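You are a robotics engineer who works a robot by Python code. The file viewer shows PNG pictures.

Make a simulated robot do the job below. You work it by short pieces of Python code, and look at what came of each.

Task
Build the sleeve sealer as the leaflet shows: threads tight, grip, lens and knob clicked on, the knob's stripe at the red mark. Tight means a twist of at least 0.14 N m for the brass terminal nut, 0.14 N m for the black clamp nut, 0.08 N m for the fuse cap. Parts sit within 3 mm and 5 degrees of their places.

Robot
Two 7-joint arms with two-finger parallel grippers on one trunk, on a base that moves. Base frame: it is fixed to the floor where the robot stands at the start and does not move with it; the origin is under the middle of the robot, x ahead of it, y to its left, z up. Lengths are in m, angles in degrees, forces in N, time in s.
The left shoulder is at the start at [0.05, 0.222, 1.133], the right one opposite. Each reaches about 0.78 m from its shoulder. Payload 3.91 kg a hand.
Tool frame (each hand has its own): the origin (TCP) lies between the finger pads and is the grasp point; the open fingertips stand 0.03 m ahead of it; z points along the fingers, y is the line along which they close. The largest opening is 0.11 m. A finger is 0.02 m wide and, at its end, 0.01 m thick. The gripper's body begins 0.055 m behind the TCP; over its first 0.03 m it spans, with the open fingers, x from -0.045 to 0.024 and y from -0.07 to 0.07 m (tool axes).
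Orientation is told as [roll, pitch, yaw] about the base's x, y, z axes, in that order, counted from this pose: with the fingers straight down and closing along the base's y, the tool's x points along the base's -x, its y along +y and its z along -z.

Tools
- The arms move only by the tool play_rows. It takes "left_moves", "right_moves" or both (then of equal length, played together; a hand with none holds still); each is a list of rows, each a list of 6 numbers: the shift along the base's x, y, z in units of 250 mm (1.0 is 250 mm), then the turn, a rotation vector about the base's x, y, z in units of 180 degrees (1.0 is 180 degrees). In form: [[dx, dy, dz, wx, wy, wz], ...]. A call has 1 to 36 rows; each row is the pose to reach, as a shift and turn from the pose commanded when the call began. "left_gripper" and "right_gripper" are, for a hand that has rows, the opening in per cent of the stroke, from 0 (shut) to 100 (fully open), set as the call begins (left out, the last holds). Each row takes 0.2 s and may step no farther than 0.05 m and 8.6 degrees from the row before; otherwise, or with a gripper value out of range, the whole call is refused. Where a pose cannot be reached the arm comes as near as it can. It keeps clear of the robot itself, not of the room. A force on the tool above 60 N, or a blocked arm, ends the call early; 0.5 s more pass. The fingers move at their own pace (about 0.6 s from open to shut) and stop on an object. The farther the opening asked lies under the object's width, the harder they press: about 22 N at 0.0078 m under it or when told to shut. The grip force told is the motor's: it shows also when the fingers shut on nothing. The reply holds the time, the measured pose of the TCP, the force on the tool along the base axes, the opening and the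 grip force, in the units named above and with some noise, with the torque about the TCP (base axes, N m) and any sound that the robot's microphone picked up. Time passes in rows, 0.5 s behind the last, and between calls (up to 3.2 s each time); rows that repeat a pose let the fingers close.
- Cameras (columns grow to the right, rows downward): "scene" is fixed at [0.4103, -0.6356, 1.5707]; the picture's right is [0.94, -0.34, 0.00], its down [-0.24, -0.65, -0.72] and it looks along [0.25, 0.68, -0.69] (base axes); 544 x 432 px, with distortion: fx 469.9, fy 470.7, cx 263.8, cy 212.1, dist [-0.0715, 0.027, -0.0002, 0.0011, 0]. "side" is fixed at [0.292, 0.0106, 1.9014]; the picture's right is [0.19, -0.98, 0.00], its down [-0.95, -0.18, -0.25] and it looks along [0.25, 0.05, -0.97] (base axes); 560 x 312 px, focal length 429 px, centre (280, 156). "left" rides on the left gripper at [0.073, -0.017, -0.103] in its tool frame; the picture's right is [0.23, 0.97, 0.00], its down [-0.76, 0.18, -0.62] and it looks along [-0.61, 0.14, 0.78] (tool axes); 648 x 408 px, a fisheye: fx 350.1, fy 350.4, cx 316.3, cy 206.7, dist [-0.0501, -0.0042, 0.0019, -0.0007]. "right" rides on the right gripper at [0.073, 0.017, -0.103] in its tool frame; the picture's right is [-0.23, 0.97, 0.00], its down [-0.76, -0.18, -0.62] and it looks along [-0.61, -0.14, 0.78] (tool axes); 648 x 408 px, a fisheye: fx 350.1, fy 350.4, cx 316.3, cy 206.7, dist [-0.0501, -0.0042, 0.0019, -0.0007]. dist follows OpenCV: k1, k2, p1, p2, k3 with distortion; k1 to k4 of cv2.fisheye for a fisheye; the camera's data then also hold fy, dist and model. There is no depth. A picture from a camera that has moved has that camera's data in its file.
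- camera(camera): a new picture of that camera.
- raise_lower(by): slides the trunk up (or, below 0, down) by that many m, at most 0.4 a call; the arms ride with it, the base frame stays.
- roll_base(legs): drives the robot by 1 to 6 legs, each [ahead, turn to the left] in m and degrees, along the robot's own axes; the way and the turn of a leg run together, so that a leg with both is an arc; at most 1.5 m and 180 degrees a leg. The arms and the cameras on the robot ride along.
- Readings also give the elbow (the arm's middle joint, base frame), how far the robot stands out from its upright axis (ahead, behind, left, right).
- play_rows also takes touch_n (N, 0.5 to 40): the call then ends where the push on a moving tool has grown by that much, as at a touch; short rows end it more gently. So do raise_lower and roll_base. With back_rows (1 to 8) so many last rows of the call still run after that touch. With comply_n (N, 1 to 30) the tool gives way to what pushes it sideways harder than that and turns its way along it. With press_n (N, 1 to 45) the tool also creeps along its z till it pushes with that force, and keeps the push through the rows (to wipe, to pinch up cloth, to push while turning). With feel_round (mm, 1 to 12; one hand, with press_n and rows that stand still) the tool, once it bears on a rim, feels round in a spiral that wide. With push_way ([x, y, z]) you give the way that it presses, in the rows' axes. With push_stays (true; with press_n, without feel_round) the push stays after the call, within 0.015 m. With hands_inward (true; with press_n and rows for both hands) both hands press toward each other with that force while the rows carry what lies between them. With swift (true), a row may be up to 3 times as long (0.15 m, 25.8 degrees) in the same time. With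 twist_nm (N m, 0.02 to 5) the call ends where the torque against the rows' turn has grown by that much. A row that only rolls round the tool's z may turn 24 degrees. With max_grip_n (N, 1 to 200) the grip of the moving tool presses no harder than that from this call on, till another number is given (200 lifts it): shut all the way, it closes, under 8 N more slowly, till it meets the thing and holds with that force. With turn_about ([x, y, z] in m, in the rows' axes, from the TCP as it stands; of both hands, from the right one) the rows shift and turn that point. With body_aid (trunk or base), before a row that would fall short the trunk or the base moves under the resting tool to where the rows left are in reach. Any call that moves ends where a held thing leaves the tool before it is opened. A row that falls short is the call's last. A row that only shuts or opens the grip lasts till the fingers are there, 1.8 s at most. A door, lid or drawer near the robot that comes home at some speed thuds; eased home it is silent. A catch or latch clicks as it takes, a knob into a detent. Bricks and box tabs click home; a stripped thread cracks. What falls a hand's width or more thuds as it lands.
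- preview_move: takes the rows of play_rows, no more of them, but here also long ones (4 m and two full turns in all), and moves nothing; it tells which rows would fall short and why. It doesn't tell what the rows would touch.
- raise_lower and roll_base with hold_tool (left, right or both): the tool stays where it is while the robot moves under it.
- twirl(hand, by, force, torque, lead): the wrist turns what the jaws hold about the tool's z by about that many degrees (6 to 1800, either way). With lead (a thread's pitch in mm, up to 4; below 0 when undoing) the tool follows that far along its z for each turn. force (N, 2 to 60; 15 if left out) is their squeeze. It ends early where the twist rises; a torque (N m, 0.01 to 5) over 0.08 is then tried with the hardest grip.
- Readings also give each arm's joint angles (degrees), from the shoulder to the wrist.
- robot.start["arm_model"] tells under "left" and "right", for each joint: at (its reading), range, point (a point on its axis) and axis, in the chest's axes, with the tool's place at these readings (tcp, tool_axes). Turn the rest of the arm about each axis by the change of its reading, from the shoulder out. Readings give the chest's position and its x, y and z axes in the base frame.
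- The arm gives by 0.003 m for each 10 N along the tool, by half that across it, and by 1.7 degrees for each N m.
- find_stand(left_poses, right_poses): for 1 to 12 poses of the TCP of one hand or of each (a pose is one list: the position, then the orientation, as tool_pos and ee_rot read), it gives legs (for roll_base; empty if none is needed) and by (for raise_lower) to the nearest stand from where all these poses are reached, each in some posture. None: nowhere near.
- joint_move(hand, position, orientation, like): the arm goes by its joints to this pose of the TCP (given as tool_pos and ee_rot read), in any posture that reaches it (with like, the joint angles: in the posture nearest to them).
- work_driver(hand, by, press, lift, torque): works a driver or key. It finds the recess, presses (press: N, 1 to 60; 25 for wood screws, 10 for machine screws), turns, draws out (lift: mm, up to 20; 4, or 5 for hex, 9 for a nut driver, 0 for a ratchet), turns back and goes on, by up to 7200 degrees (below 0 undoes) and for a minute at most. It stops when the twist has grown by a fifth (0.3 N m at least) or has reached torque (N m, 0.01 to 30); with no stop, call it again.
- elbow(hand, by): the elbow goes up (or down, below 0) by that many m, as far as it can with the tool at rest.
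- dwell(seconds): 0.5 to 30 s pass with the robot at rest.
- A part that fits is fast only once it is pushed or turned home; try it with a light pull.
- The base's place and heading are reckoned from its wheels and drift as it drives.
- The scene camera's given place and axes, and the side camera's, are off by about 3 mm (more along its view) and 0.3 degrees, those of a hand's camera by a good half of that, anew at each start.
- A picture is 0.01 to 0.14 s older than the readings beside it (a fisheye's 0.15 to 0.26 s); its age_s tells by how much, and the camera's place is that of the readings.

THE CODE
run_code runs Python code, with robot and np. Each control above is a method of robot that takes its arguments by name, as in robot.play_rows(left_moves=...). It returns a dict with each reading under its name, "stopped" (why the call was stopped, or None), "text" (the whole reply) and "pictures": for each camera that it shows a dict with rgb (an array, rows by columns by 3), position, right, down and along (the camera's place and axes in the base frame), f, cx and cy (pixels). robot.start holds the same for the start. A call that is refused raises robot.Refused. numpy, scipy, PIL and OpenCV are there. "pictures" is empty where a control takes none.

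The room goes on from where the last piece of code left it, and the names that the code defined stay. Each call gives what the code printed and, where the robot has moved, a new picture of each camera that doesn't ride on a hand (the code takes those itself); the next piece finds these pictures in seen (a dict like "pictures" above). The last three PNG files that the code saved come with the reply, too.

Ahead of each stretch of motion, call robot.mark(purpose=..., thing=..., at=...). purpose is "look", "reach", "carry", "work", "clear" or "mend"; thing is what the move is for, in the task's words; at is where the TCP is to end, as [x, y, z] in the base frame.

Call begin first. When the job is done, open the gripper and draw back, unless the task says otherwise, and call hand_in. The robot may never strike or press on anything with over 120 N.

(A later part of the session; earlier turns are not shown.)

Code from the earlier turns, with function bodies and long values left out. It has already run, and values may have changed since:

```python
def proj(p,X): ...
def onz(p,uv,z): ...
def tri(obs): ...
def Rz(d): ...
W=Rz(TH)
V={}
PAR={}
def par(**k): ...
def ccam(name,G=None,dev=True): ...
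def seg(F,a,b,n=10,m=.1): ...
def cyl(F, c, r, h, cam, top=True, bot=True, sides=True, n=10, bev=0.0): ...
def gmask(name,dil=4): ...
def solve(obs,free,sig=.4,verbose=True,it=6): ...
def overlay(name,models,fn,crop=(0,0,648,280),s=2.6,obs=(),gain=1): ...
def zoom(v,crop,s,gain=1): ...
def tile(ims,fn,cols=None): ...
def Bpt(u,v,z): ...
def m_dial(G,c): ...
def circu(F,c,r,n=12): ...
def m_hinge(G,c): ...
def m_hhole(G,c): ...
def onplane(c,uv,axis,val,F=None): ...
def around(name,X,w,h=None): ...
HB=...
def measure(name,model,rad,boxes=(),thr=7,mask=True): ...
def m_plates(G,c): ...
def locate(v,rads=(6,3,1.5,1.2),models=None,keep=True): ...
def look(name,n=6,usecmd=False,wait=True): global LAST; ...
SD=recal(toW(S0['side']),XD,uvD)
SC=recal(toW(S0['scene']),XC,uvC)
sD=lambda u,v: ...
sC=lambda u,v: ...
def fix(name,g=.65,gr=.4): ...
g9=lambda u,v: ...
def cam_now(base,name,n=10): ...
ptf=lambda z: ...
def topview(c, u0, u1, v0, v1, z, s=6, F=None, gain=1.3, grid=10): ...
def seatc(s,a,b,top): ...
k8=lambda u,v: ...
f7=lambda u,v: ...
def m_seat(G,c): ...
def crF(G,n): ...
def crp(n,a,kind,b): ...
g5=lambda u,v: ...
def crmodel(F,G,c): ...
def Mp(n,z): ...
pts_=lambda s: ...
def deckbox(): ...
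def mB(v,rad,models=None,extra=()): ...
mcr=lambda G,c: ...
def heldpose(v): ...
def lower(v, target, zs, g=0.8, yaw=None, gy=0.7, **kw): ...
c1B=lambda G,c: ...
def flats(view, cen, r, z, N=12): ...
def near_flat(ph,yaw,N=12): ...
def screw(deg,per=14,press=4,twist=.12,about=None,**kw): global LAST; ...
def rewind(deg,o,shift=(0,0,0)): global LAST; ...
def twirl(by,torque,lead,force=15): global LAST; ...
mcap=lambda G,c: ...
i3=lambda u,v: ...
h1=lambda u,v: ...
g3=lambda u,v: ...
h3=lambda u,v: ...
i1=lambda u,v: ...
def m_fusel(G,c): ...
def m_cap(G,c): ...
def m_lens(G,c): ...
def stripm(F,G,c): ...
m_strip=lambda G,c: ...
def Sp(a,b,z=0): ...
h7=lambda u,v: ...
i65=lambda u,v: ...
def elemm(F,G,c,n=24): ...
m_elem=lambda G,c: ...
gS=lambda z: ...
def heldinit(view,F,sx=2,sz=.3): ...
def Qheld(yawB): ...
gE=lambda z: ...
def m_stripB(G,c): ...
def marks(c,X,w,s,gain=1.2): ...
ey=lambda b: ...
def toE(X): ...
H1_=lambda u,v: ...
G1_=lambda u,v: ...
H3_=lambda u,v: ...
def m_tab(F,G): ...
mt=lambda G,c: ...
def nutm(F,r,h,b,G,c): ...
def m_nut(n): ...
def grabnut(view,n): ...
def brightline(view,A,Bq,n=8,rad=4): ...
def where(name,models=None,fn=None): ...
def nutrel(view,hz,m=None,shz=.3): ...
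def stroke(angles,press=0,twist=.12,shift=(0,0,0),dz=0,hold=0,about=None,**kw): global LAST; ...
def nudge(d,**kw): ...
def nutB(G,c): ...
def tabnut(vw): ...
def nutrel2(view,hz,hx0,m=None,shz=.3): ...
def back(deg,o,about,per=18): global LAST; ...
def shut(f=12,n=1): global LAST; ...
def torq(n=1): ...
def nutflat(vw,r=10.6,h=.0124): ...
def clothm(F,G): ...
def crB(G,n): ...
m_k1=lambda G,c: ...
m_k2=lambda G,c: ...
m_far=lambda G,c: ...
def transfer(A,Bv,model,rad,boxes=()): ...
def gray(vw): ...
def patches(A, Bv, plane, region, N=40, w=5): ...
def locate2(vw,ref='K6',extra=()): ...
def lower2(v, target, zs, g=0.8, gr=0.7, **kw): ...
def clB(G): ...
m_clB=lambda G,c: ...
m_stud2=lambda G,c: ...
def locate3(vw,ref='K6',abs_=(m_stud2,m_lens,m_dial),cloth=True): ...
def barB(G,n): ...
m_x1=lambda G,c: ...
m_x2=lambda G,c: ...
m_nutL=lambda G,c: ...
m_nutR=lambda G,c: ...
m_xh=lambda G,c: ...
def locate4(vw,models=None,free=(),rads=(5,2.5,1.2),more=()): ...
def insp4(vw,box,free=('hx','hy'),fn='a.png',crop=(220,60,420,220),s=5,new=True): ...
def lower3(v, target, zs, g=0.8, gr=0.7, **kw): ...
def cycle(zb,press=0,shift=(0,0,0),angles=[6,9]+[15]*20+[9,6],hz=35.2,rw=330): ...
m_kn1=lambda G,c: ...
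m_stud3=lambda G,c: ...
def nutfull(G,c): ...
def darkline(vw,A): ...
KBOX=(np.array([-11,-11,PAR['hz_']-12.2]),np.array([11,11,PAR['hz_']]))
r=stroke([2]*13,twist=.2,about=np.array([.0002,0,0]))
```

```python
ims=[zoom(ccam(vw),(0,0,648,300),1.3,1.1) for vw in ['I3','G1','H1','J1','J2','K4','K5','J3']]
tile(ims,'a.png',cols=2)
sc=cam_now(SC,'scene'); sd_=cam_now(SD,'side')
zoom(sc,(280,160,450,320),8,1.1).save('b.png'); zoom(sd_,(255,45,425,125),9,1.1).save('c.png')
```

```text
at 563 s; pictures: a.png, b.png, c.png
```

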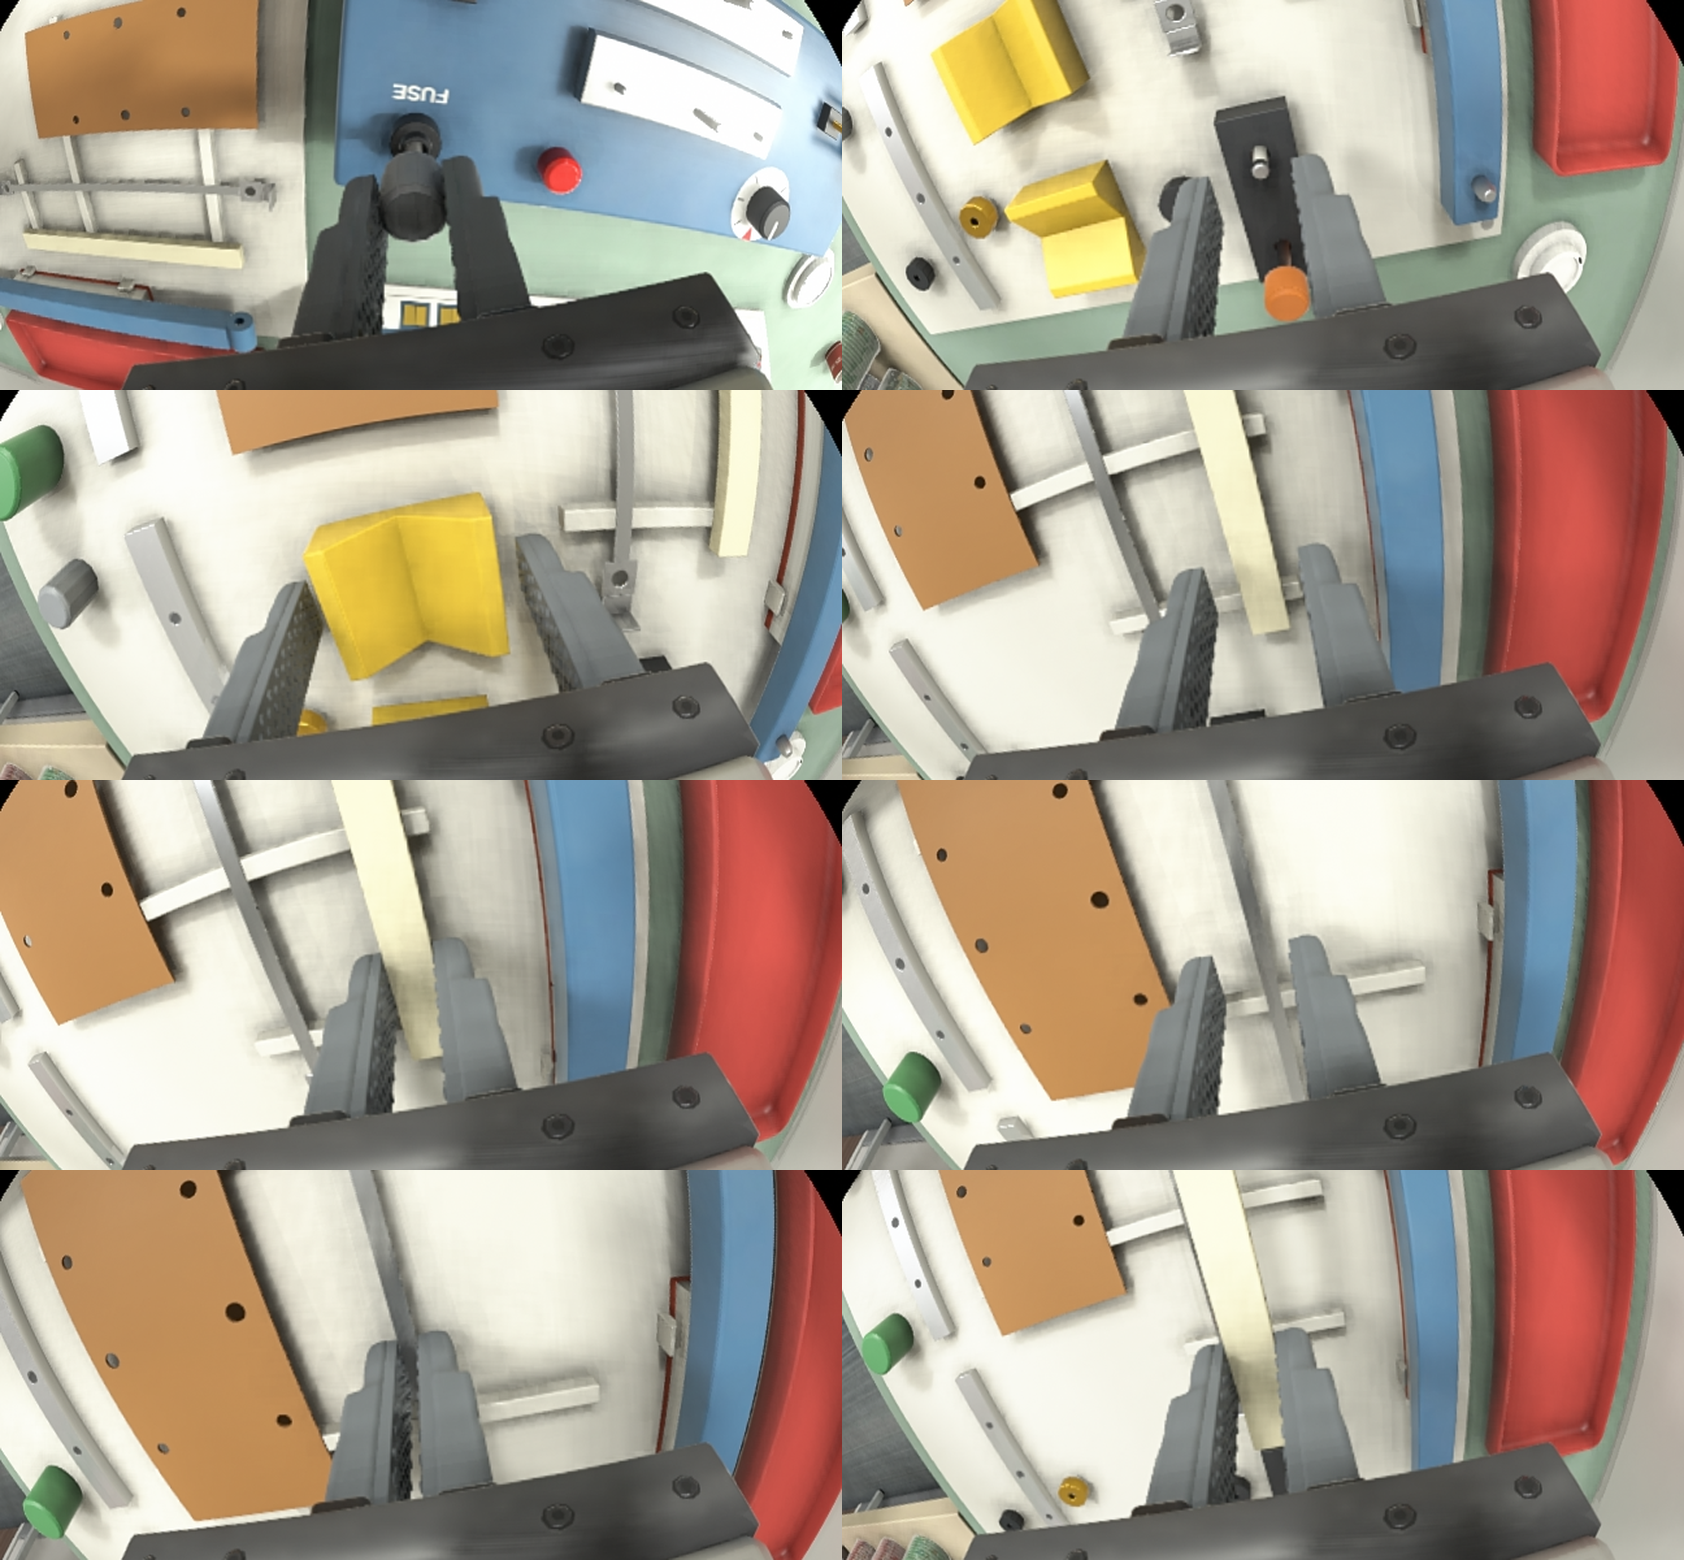

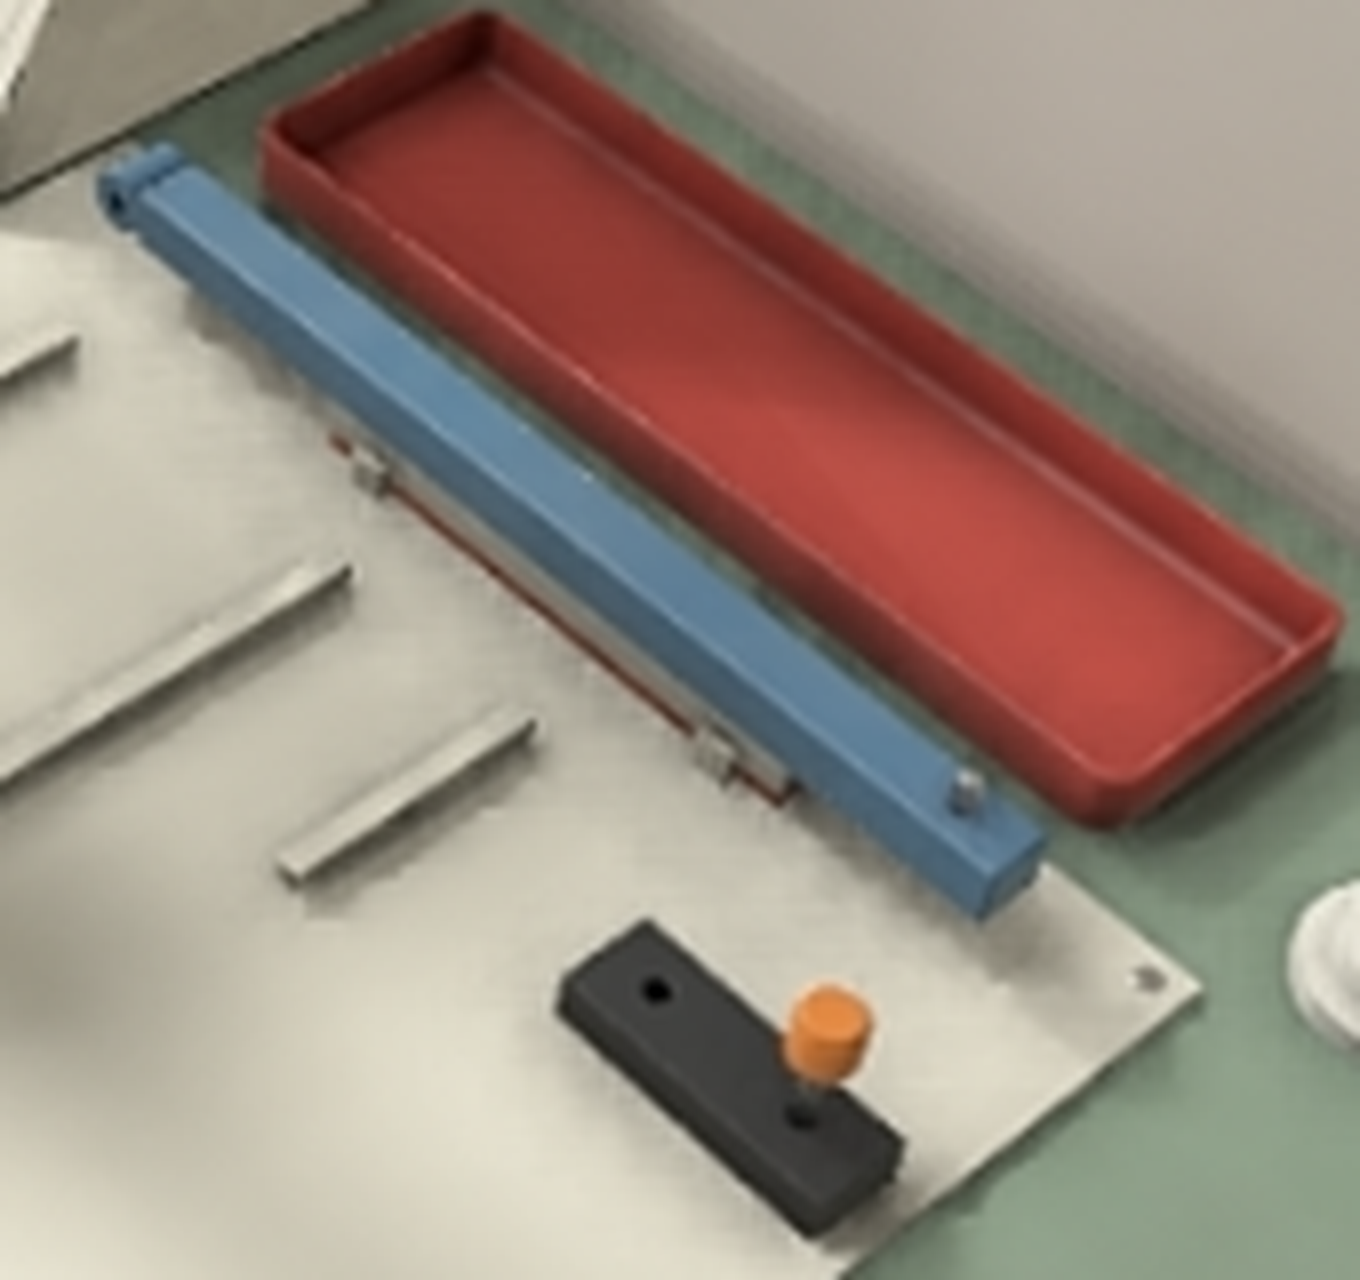

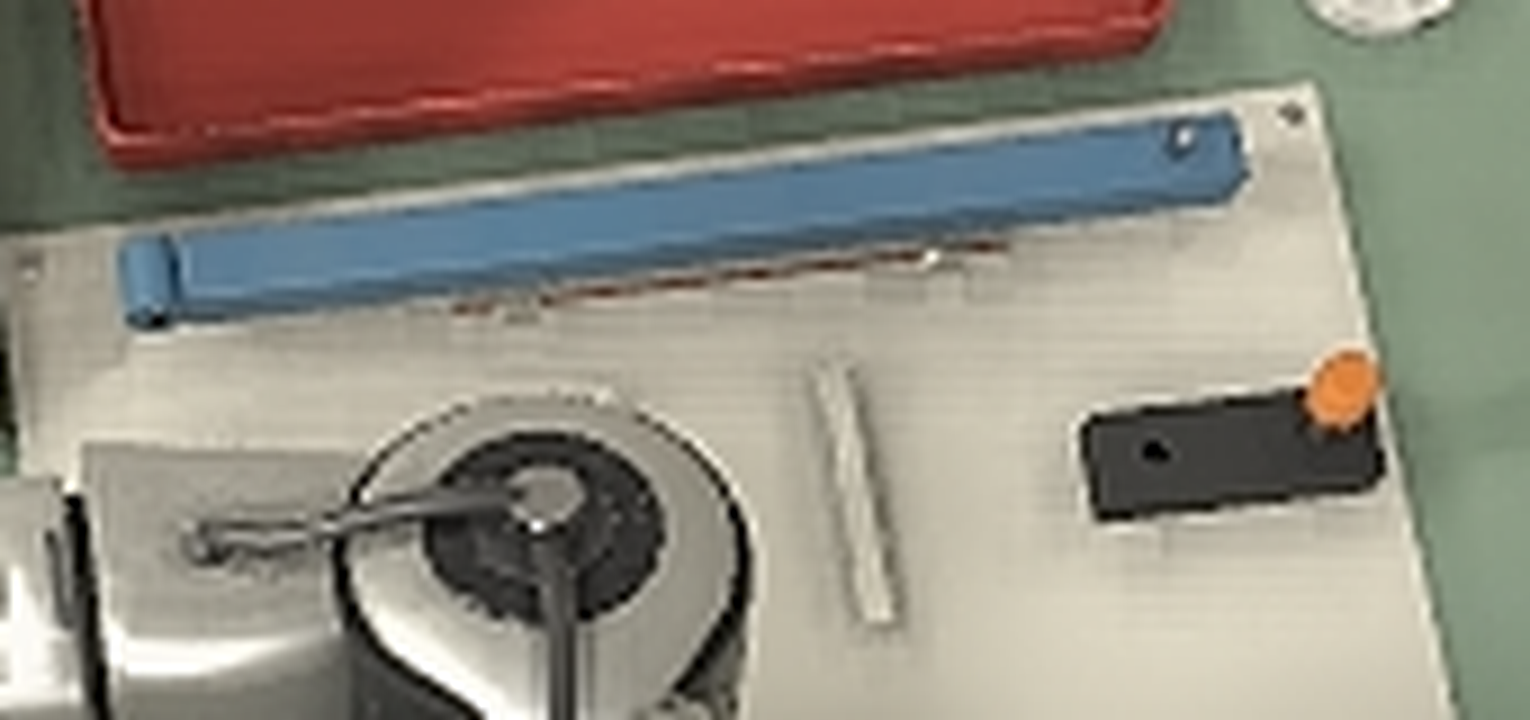

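```python
def vis(X,marg=8):
    out=[]
    for vw in V:
        if 'tcp' not in V[vw] or 'open' not in V[vw]: continue
        c=ccam(vw); d=np.array(X)-c['position']
        if d@c['along']<0.02: continue
        u,v_=proj(c,np.array([X]))[0]
        if marg<u<648-marg and marg<v_<400 and gmask(vw,2)[int(v_),int(u)]==0: out.append((vw,round(np.linalg.norm(d)*1e3),int(u),int(v_)))
    return out
EYE=np.array([.759,-.11,.852]); print(vis(EYE)); print(vis([.77,-.428,.865])); print(vis(Bpt(0,180,35))); print(vis([.757,-.205,.826])); print(vis([.757,-.365,.826]))
vs_=[x[0] for x in vis(EYE)]
tile([zoom(ccam(vw),around(vw,EYE,36),6,1.2) for vw in ['I3','I4','O3','O5','O7','O10','O8','K1'] if vw in vs_],'a.png',cols=4)
tile([zoom(ccam(vw),around(vw,Bpt(0,176,38),75),3.6,1.6) for vw in ['N8','N9','N12','N23','N25','N26']],'b.png',cols=3)
```

```text
[('S1', 620, 253, 132), ('I5', 245, 59, 10), ('J4', 349, 588, 226), ('N9', 472, 631, 246), ('N12', 473, 627, 250), ('N27', 473, 607, 276), ('N28', 465, 635, 246), ('O3', 354, 104, 247), ('O4', 350, 101, 253), ('O5', 347, 99, 258), ('O7', 335, 63, 220), ('O8', 336, 63, 221), ('O10', 334, 55, 215), ('O11', 334, 55, 215), ('O17', 328, 600, 189)]
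[('S1', 742, 104, 153), ('B1', 665, 15, 233), ('G1', 185, 489, 142), ('G2', 158, 515, 168), ('H1', 253, 601, 271), ('Q1', 423, 612, 320)]
[('S1', 562, 504, 22), ('B1', 289, 569, 108), ('D1', 207, 110, 182), ('D2', 191, 89, 204), ('D3', 185, 82, 214), ('D4', 181, 77, 224), ('N8', 120, 349, 11), ('N9', 128, 214, 46), ('N12', 128, 216, 44), ('N23', 124, 354, 13), ('N24', 121, 401, 18), ('N25', 136, 168, 95), ('N27', 120, 224, 19), ('N28', 123, 204, 32)]
[('S1', 665, 206, 128), ('B1', 521, 108, 212), ('E1', 413, 636, 222), ('I3', 371, 119, 218), ('I4', 356, 107, 233), ('K4', 183, 490, 55), ('K5', 164, 509, 67), ('N9', 562, 615, 270), ('N12', 563, 612, 274), ('N28', 555, 619, 271), ('O3', 394, 45, 188), ('O4', 390, 41, 193), ('O5', 386, 38, 197), ('O7', 373, 13, 146), ('O8', 373, 12, 147), ('P1', 238, 592, 106), ('P2', 225, 610, 120)]
[('S1', 732, 134, 135), ('B1', 626, 40, 211), ('K1', 546, 113, 267), ('G1', 194, 433, 11), ('G2', 163, 450, 10), ('H1', 231, 591, 159), ('I3', 468, 21, 205), ('I4', 457, 10, 216), ('J3', 263, 426, 156), ('N28', 698, 610, 314), ('O1', 282, 634, 107), ('Q1', 384, 611, 260), ('Q2', 378, 619, 273), ('W1', 230, 516, 187)]
at 563 s; pictures: a.png, b.png
```

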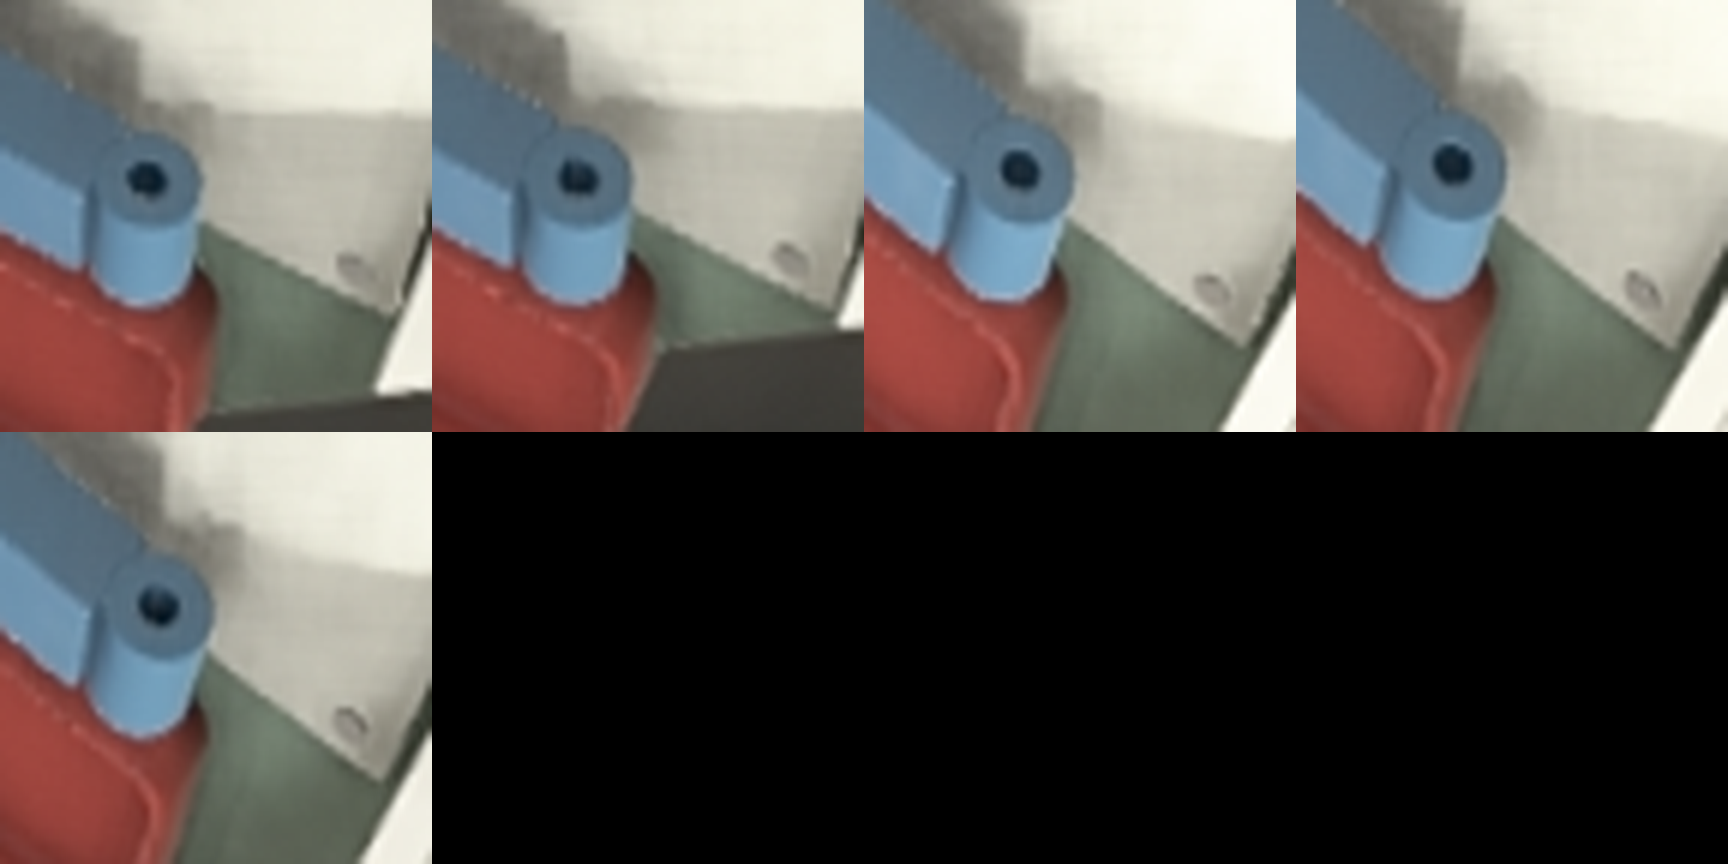

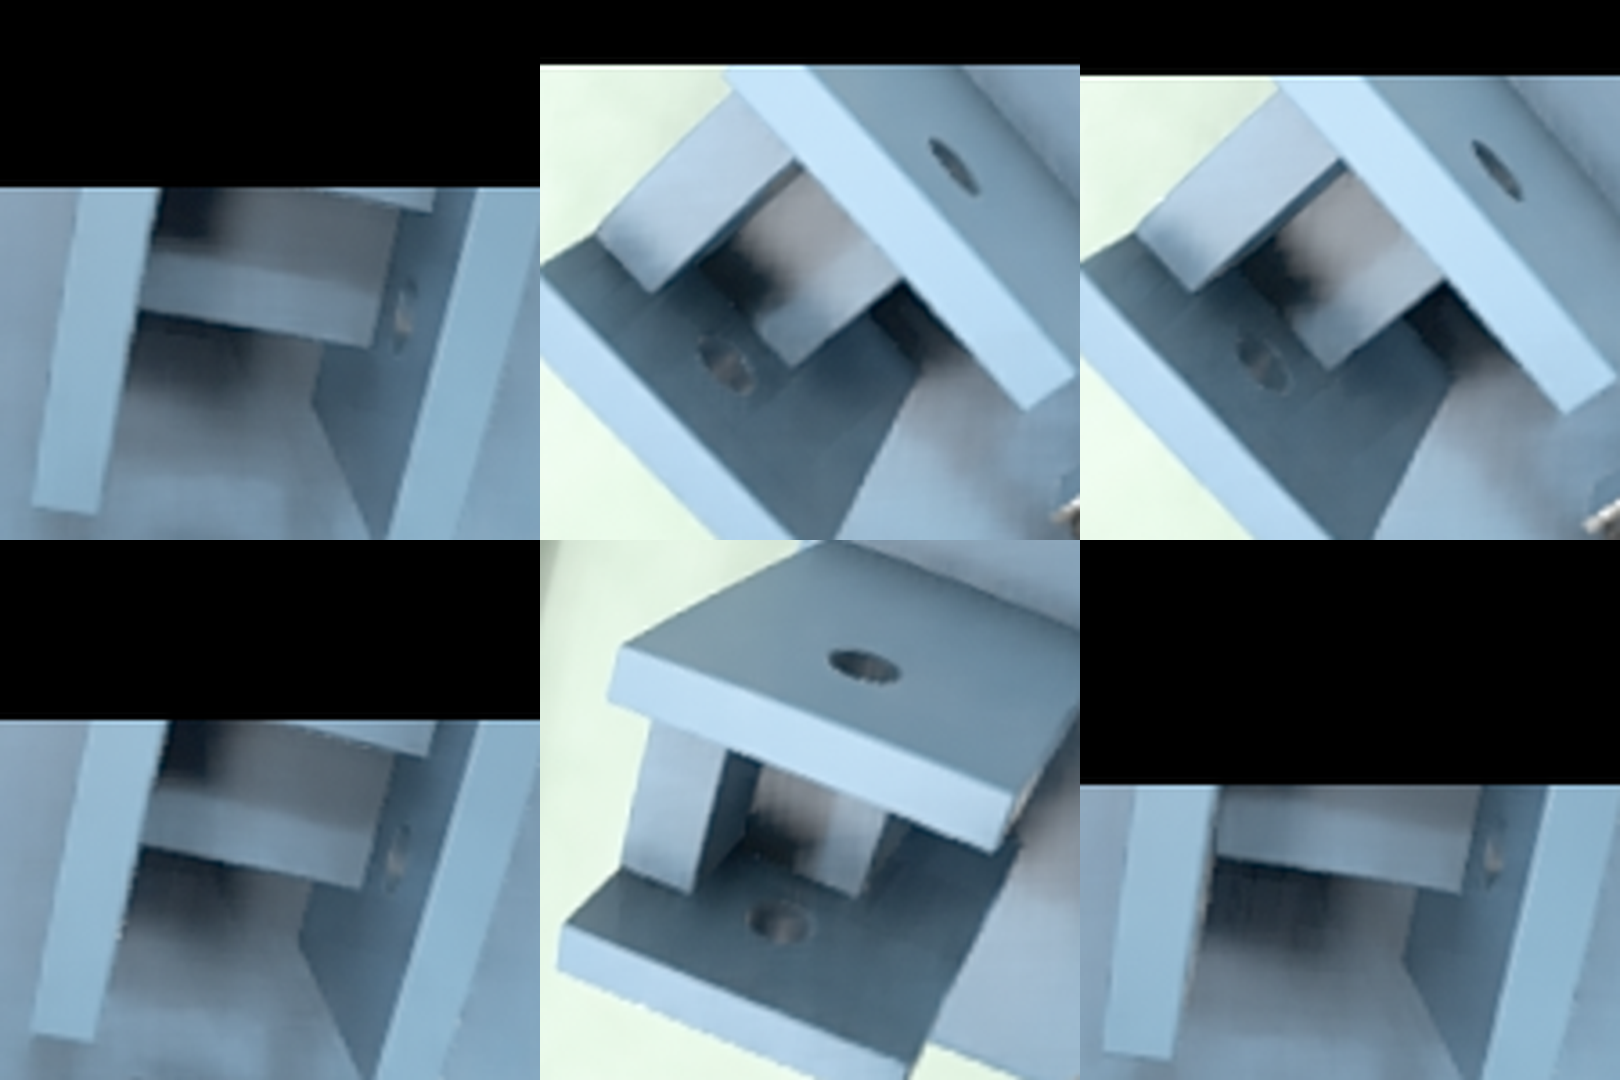

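```python
HB['N25']=HB['N27']; o=locate('N25',(4,2,1.2),[m_hinge,m_hhole,m_plates,m_dial],keep=False)
for vw,off,pts in [('N9',(540,0),[(596,234),(651,293),(792,367),(700,262)]),('N25',(540,540),[(621,868),(692,893),(858,898),(745,822)])]:
    x0,y0,_,_=around(vw,Bpt(0,176,38),75)
    for q in pts:
        uv=np.array([x0,y0])+(np.array(q)-off+.5)/3.6-.5; print(vw,q,onplane(ccam(vw),uv,0,-PAR['h1']).round(2))
x0,y0,_,_=around('N8',Bpt(0,176,38),75)
for q in [(371,347),(431,211)]:
    uv=np.array([x0,y0])+(np.array(q)+.5)/3.6-.5; print('N8',q,onplane(ccam('N8'),uv,0,PAR['h1']).round(2))
tile([zoom(ccam('G1'),(400,0,560,200),4,1.2),zoom(ccam('G2'),(420,0,580,200),4,1.2)],'a.png')
tile([zoom(ccam('I3'),(0,190,230,300),4,1.2),zoom(ccam('W1'),(430,110,648,240),4,1.2),zoom(ccam('O3'),(0,140,218,270),4,1.2),zoom(ccam('P1'),(500,60,648,190),4,1.2)],'b.png',cols=2)
```

```text
N25 dev [-0.45, 0.03, 0.12, -0.11, -0.02, -0.36] n 122 med 0.29
N9 (596, 234) [-12.06 194.27  42.02]
N9 (651, 293) [-12.06 185.62  42.19]
N9 (792, 367) [-12.06 169.15  29.98]
N9 (700, 262) [-12.06 185.02  28.69]
N25 (621, 868) [-12.06 194.63  42.63]
N25 (692, 893) [-12.06 185.65  42.09]
N25 (858, 898) [-12.06 169.36  30.63]
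N25 (745, 822) [-12.06 187.05  23.93]
N8 (371, 347) [ 12.06 169.31  30.58]
N8 (431, 211) [ 12.06 185.51  42.37]
at 563 s; pictures: a.png, b.png
```

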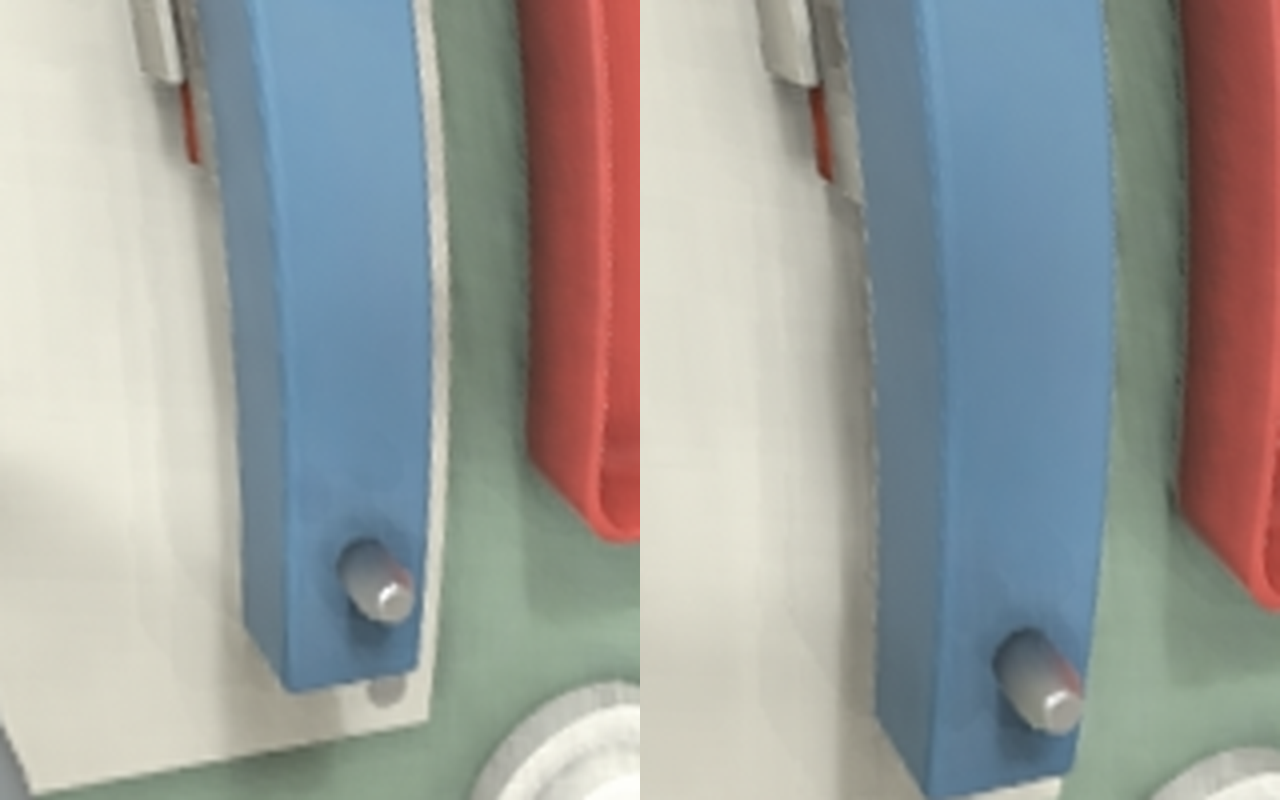

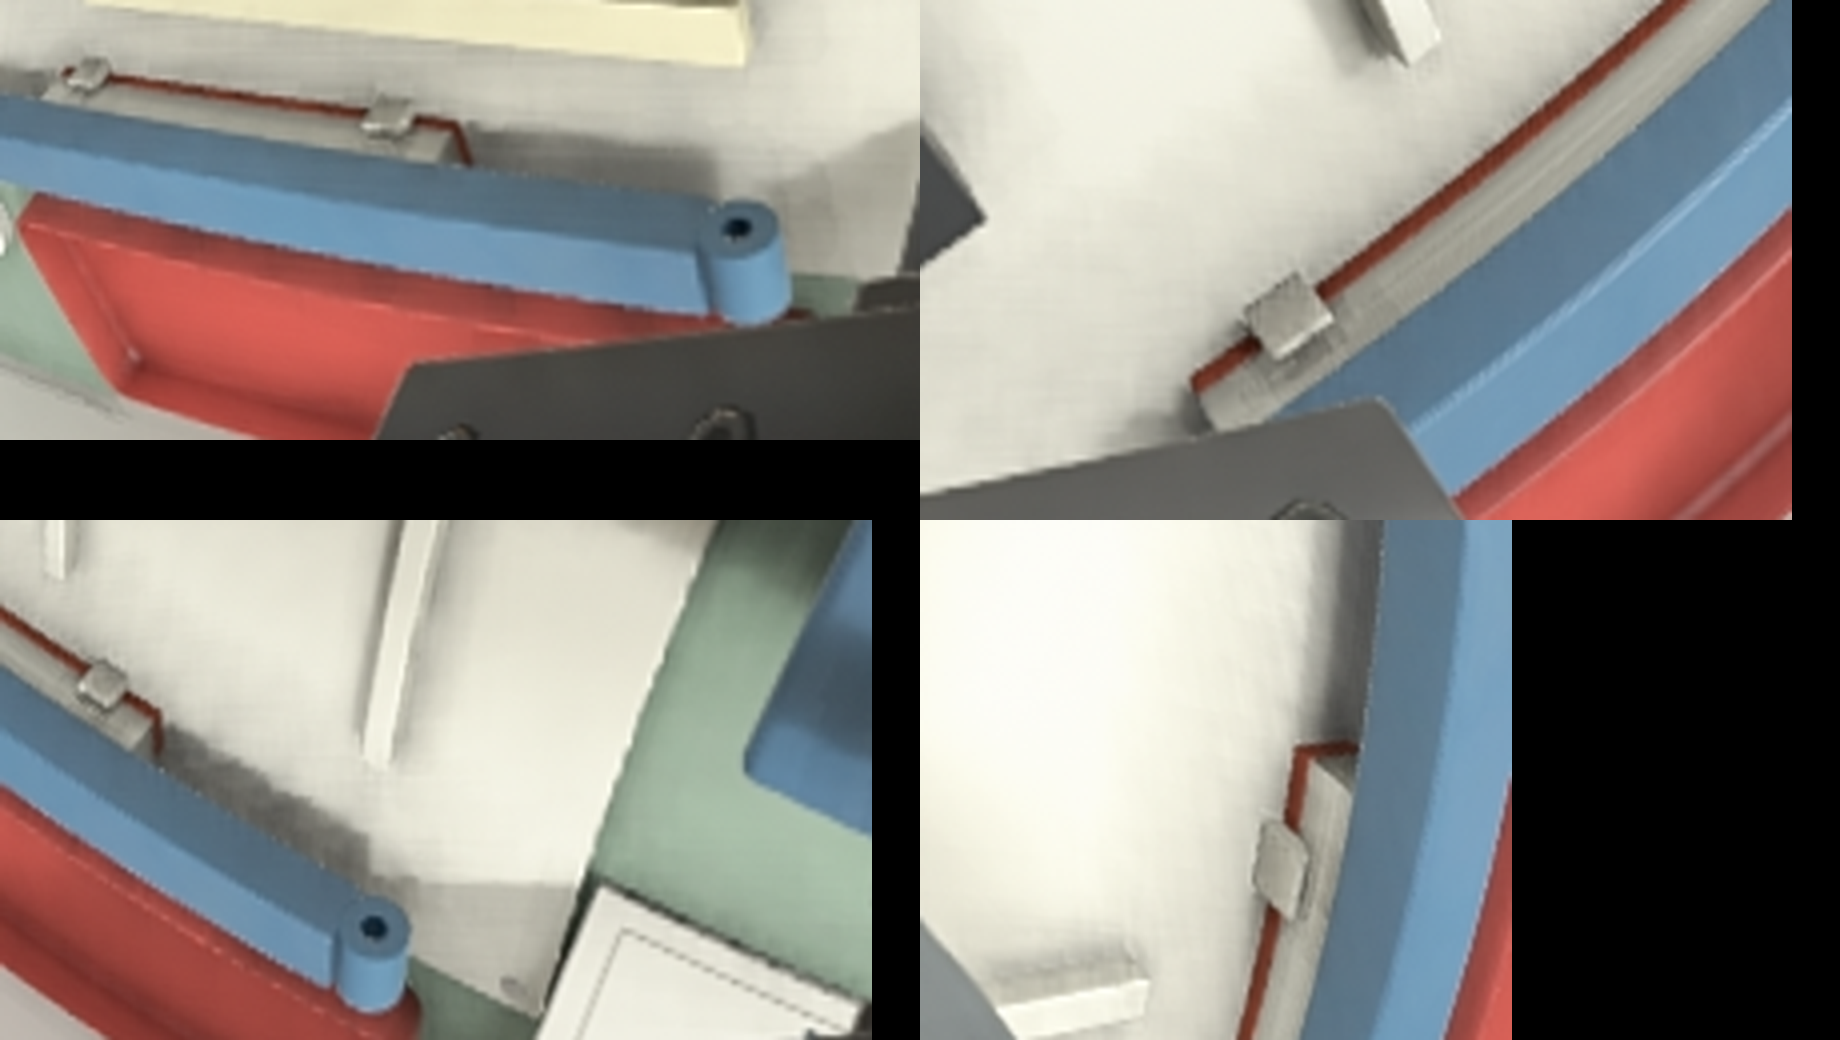

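```python
def arcu(F,c,r,a0,a1,n=12):
    t=np.radians(a0+(np.arange(n)+.5)/n*(a1-a0)); L=np.stack([0*t,np.cos(t),np.sin(t)],1); T=np.stack([0*t,-np.sin(t),np.cos(t)],1)
    return (F[0]+(np.array(c,float)+r*L)@F[1].T)*1e-3, T@F[1].T
def armF(G): return (np.array([G['Au'],G['Av'],G['Az']]),Rz(G['Ayaw']))
def arm_beam(F,G,c,n=40):
    d=F[1].T@(c['position']*1e3-F[0]); w=G['aw']; o=[]
    for s in(1,-1):
        z=G['azb'] if s*d[0]>w else G['azt']; o.append(seg(F,(s*w,-14,z),(s*w,-G['aL'],z),n,.01))
    z=G['azb'] if d[1]<-G['aL'] else G['azt']; o.append(seg(F,(-w,-G['aL'],z),(w,-G['aL'],z),4,.2))
    return o
def arm_eye(F,G,c):
    d=F[1].T@(c['position']*1e3-F[0]); s=1 if d[0]>0 else -1; az=np.degrees(np.arctan2(d[2],d[1])); w=G['aew']; r=G['aer']; o=[]
    if abs(d[0])>w+25:
        o+=[circu(F,(s*w,0,0),G['abr'],10),arcu(F,(s*w,0,0),r,-70,20,7),arcu(F,(-s*w,0,0),r,20,130,8)]
    else: o+=[arcu(F,(w,0,0),r,40,110,5),arcu(F,(-w,0,0),r,40,110,5)]
    a=np.radians(az)-np.arccos(r/np.hypot(d[1],d[2])); o.append(seg(F,(-w,r*np.cos(a),r*np.sin(a)),(w,r*np.cos(a),r*np.sin(a)),6,.12))
    return o
def arm_post(F,G,c): return cyl(F,(0,-G['apy'],G['azt']),G['apr'],G['aph'],c,bev=1,n=6)
def arm_pad(F,G,c): return [seg(F,(-G['apw'],-G['ap0'],G['apz']),(-G['apw'],-G['ap1'],G['apz']),20,.02),seg(F,(-G['apw'],-G['ap0'],G['apz']),(-G['apw']+8,-G['ap0'],G['apz']),3,.2)]
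par(Au=(770,3),Av=(-110,3),Az=(852.5,2),Ayaw=(.4,.5),aw=(11,1.5),azb=(-10,2),azt=(10,2),aL=(333,5),aew=(11,1.5),aer=(10,1),abr=(3.6,.5),apy=(318,5),apr=(4,.5),aph=(11,3))
m_ab=lambda G,c:arm_beam(armF(G),G,c); m_ae=lambda G,c:arm_eye(armF(G),G,c); m_ap=lambda G,c:arm_post(armF(G),G,c)
EV=['I3','I4','O3','O7','O10','I5','O17','J4']; PV=['G1','G2']; BV_=['J1','J2','K4','K5','P1','P2','W1','G1','G2','I3','O3','H1']
print(tri([(ccam('I3'),(738/4-.4,190+228/4-.4)),(ccam('O3'),(375/4-.4,140+(928-520)/4-.4))]))
print(tri([(ccam('G1'),(400+393/4-.4,600/4-.4)),(ccam('G2'),(420+(1060-640)/4-.4,712/4-.4))]))
tile([overlay(vw,[m_ab,m_ae,m_ap],None,cr,4) for vw,cr in [('I3',(0,190,230,300)),('O3',(0,160,218,270)),('G1',(400,0,560,200)),('K5',(440,0,648,200))]],'a.png',cols=2)
```

```text
(array([ 0.7546, -0.1223,  0.8547]), [[-0.4, 0.2], [0.4, -0.1]])
(array([ 0.774 , -0.4316,  0.8678]), [[-0.2, 0.2], [0.3, -0.3]])
at 563 s; pictures: a.png
```

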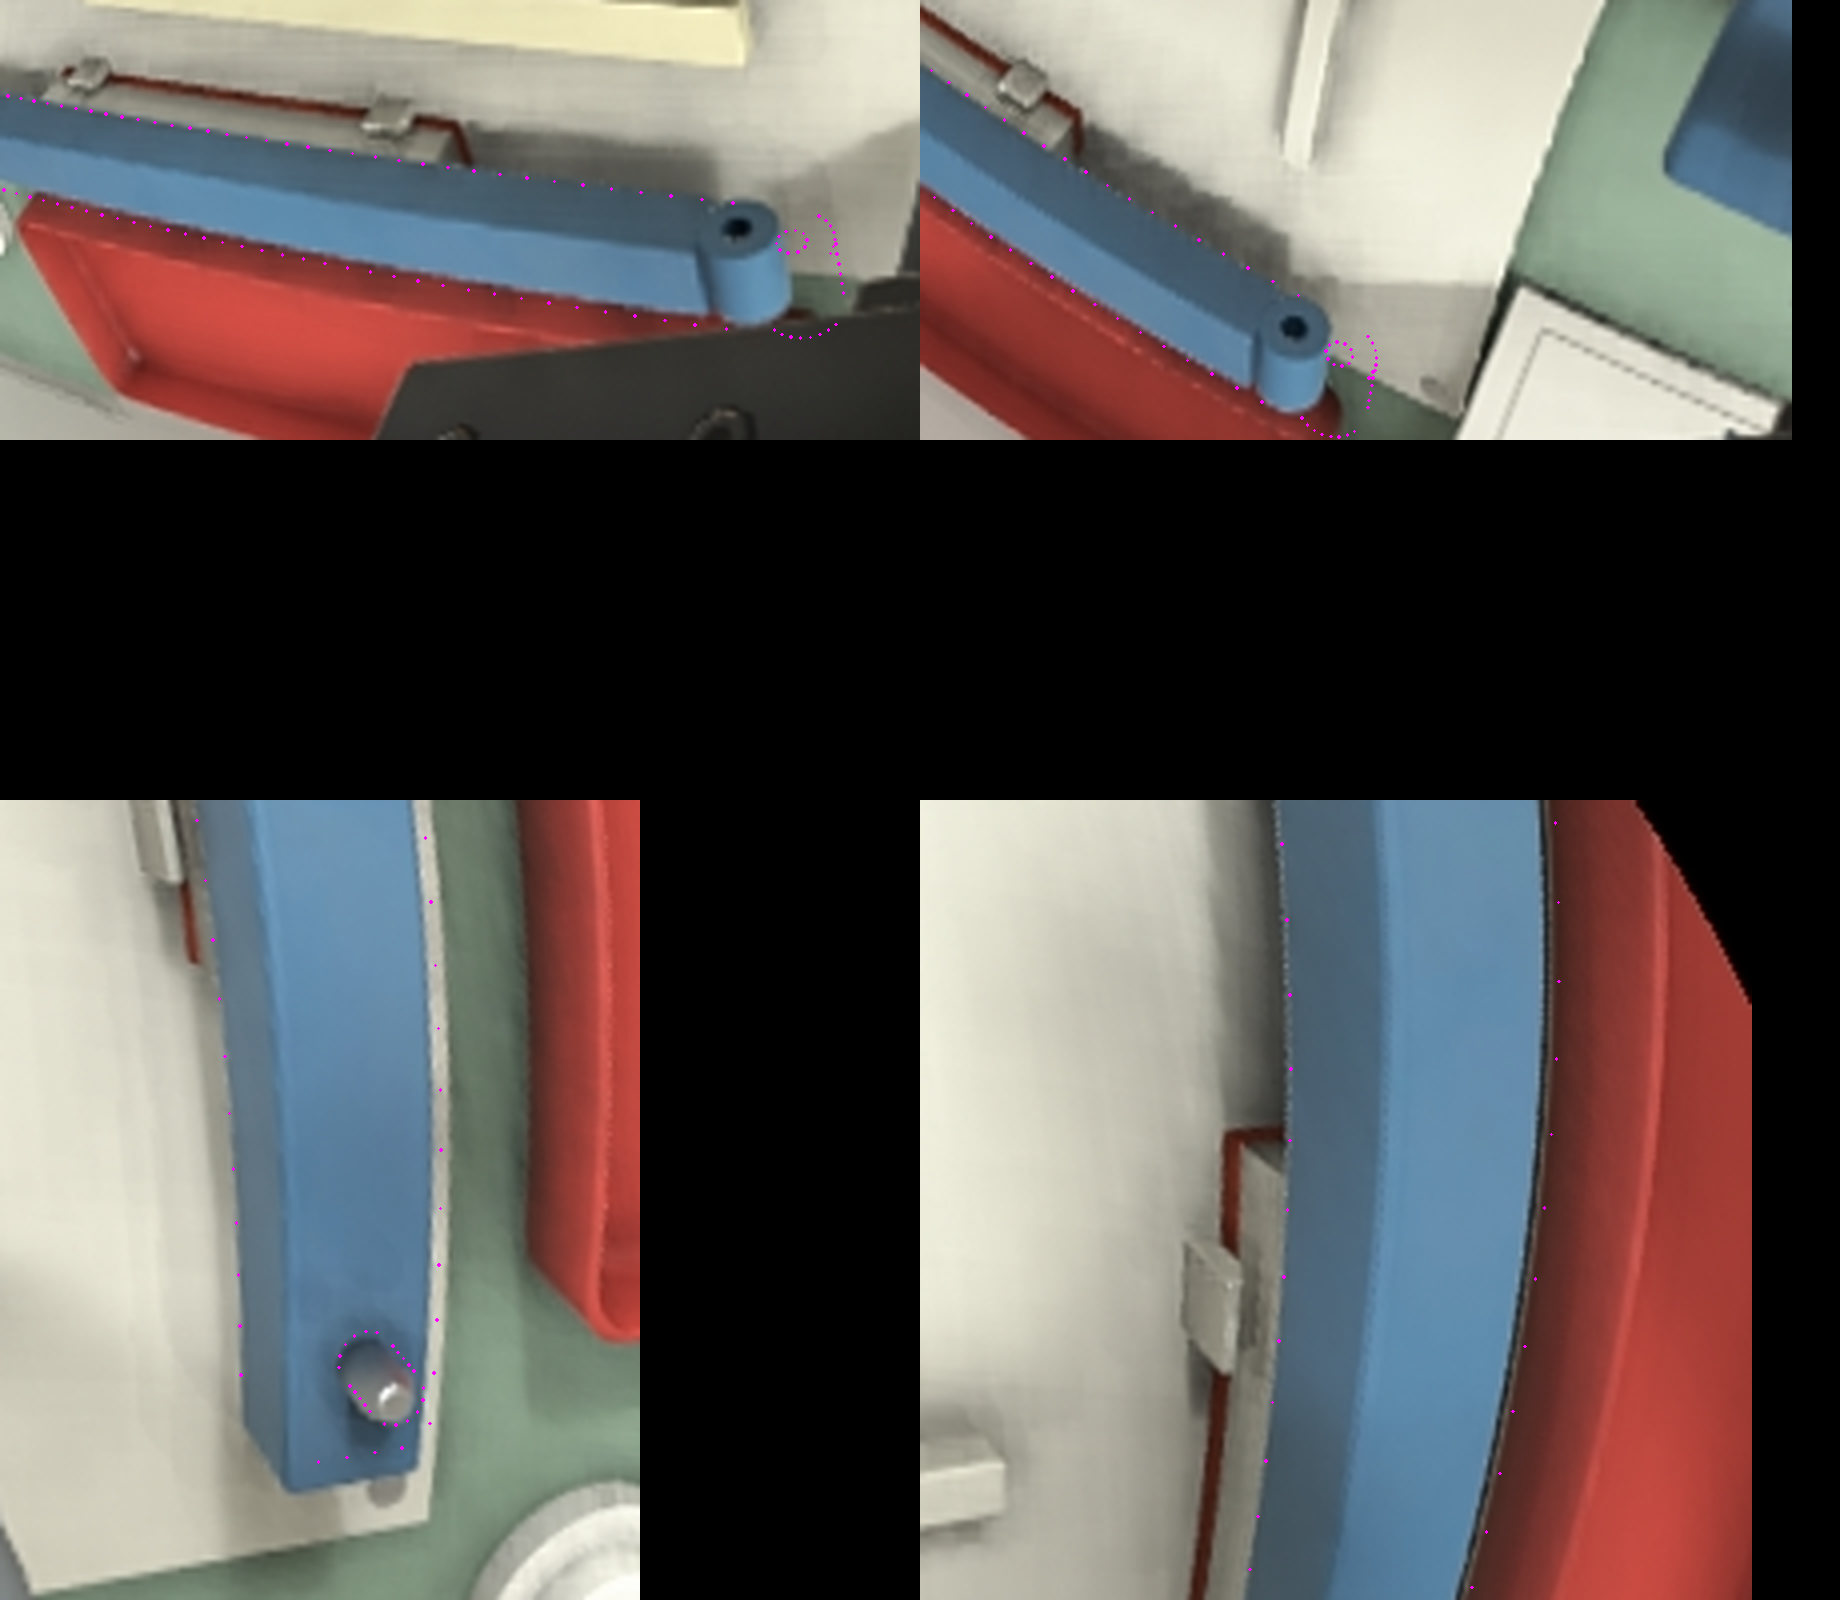

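```python
par(Au=(769,3),Av=(-121.8,3),Az=(852.5,2),Ayaw=(.4,.5),aw=(11,1.5),azb=(-10,2),azt=(8,2),aL=(327,5),aew=(11,1.5),aer=(10,1),abr=(3.6,.5),apy=(308,5),apr=(4,.5),aph=(10,3))
m_ant=lambda G,c:[seg(armF(G),(-G['aw']+.3,-14,G['azt']-.3),(-G['aw']+.3,-G['aL'],G['azt']-.3),30,.01)]
FREE=['Au','Av','Az','Ayaw','aw','azb','azt','aL','aew','aer','abr','apy','apr','aph']
for rad in (4,2.5,1.5,1.2):
    oo=[measure(vw,m_ae,rad,thr=6,mask=2) for vw in EV]+[measure(vw,m_ap,rad,thr=5,mask=2) for vw in PV]+[measure(vw,m_ab,rad,thr=8,mask=2) for vw in BV_]+[measure(vw,m_ant,rad,thr=3,mask=2) for vw in ['I3','O3','K5','K4','P1','J2','W1']]
    oo=[x for x in oo if x['ok'].sum()>2]; solve(oo,FREE,verbose=rad==1.2)
AOBS=oo
tile([overlay(vw,[m_ab,m_ae,m_ap,m_ant],None,cr,4) for vw,cr in [('I3',(0,190,230,300)),('O3',(0,160,218,270)),('G1',(400,0,560,200)),('K5',(440,0,648,200))]],'a.png',cols=2)
for vw,q in [('K5',(440+(1225-920)/4-.4,(1132-800)/4-.4)),('P1',(500+(1296-920)/4-.4,60+(747-520)/4-.4)),('W1',(430+(1190-920)/4-.4,110+382/4-.4)),('G1',(400+190/4-.4,163/4-.4))]:
    X=onz(ccam(vw),np.array(q),.8235)*1e3; F=armF(PAR); print(vw,(F[1].T@(X-F[0])).round(1))
```

```text
Au=768.33(0.06) Av=-123.04(0.09) Az=853.18(0.08) Ayaw=0.43(0.02) aw=10.75(0.03) azb=-10.10(0.09) azt=8.40(0.08) aL=324.98(0.15) aew=11.14(0.09) aer=10.02(0.08) abr=3.32(0.07) apy=304.24(0.13) apr=3.92(0.05) aph=11.48(0.19)
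O3:30/0.31  O7:31/0.20  O10:31/0.37  I5:12/0.85  O17:31/0.08  J4:30/0.21  G1:17/0.15  G2:17/0.24  J1:21/0.38  J2:19/0.31  K4:24/0.55  K5:21/0.60  P1:32/0.08  P2:29/0.07  W1:10/1.06  G1:16/0.20  G2:24/0.32  I3:61/0.26  O3:28/0.65  H1:27/0.29  I3:23/0.55  O3:11/0.16  K5:8/0.95  K4:9/0.78  P1:10/0.99  J2:7/0.29  W1:7/0.55
K5 [ -6.8 -90.8 -29.7]
P1 [ -6.9 -90.8 -29.7]
W1 [  -7.4 -259.3  -29.7]
G1 [  -6.5 -260.2  -29.7]
at 563 s; pictures: a.png
```

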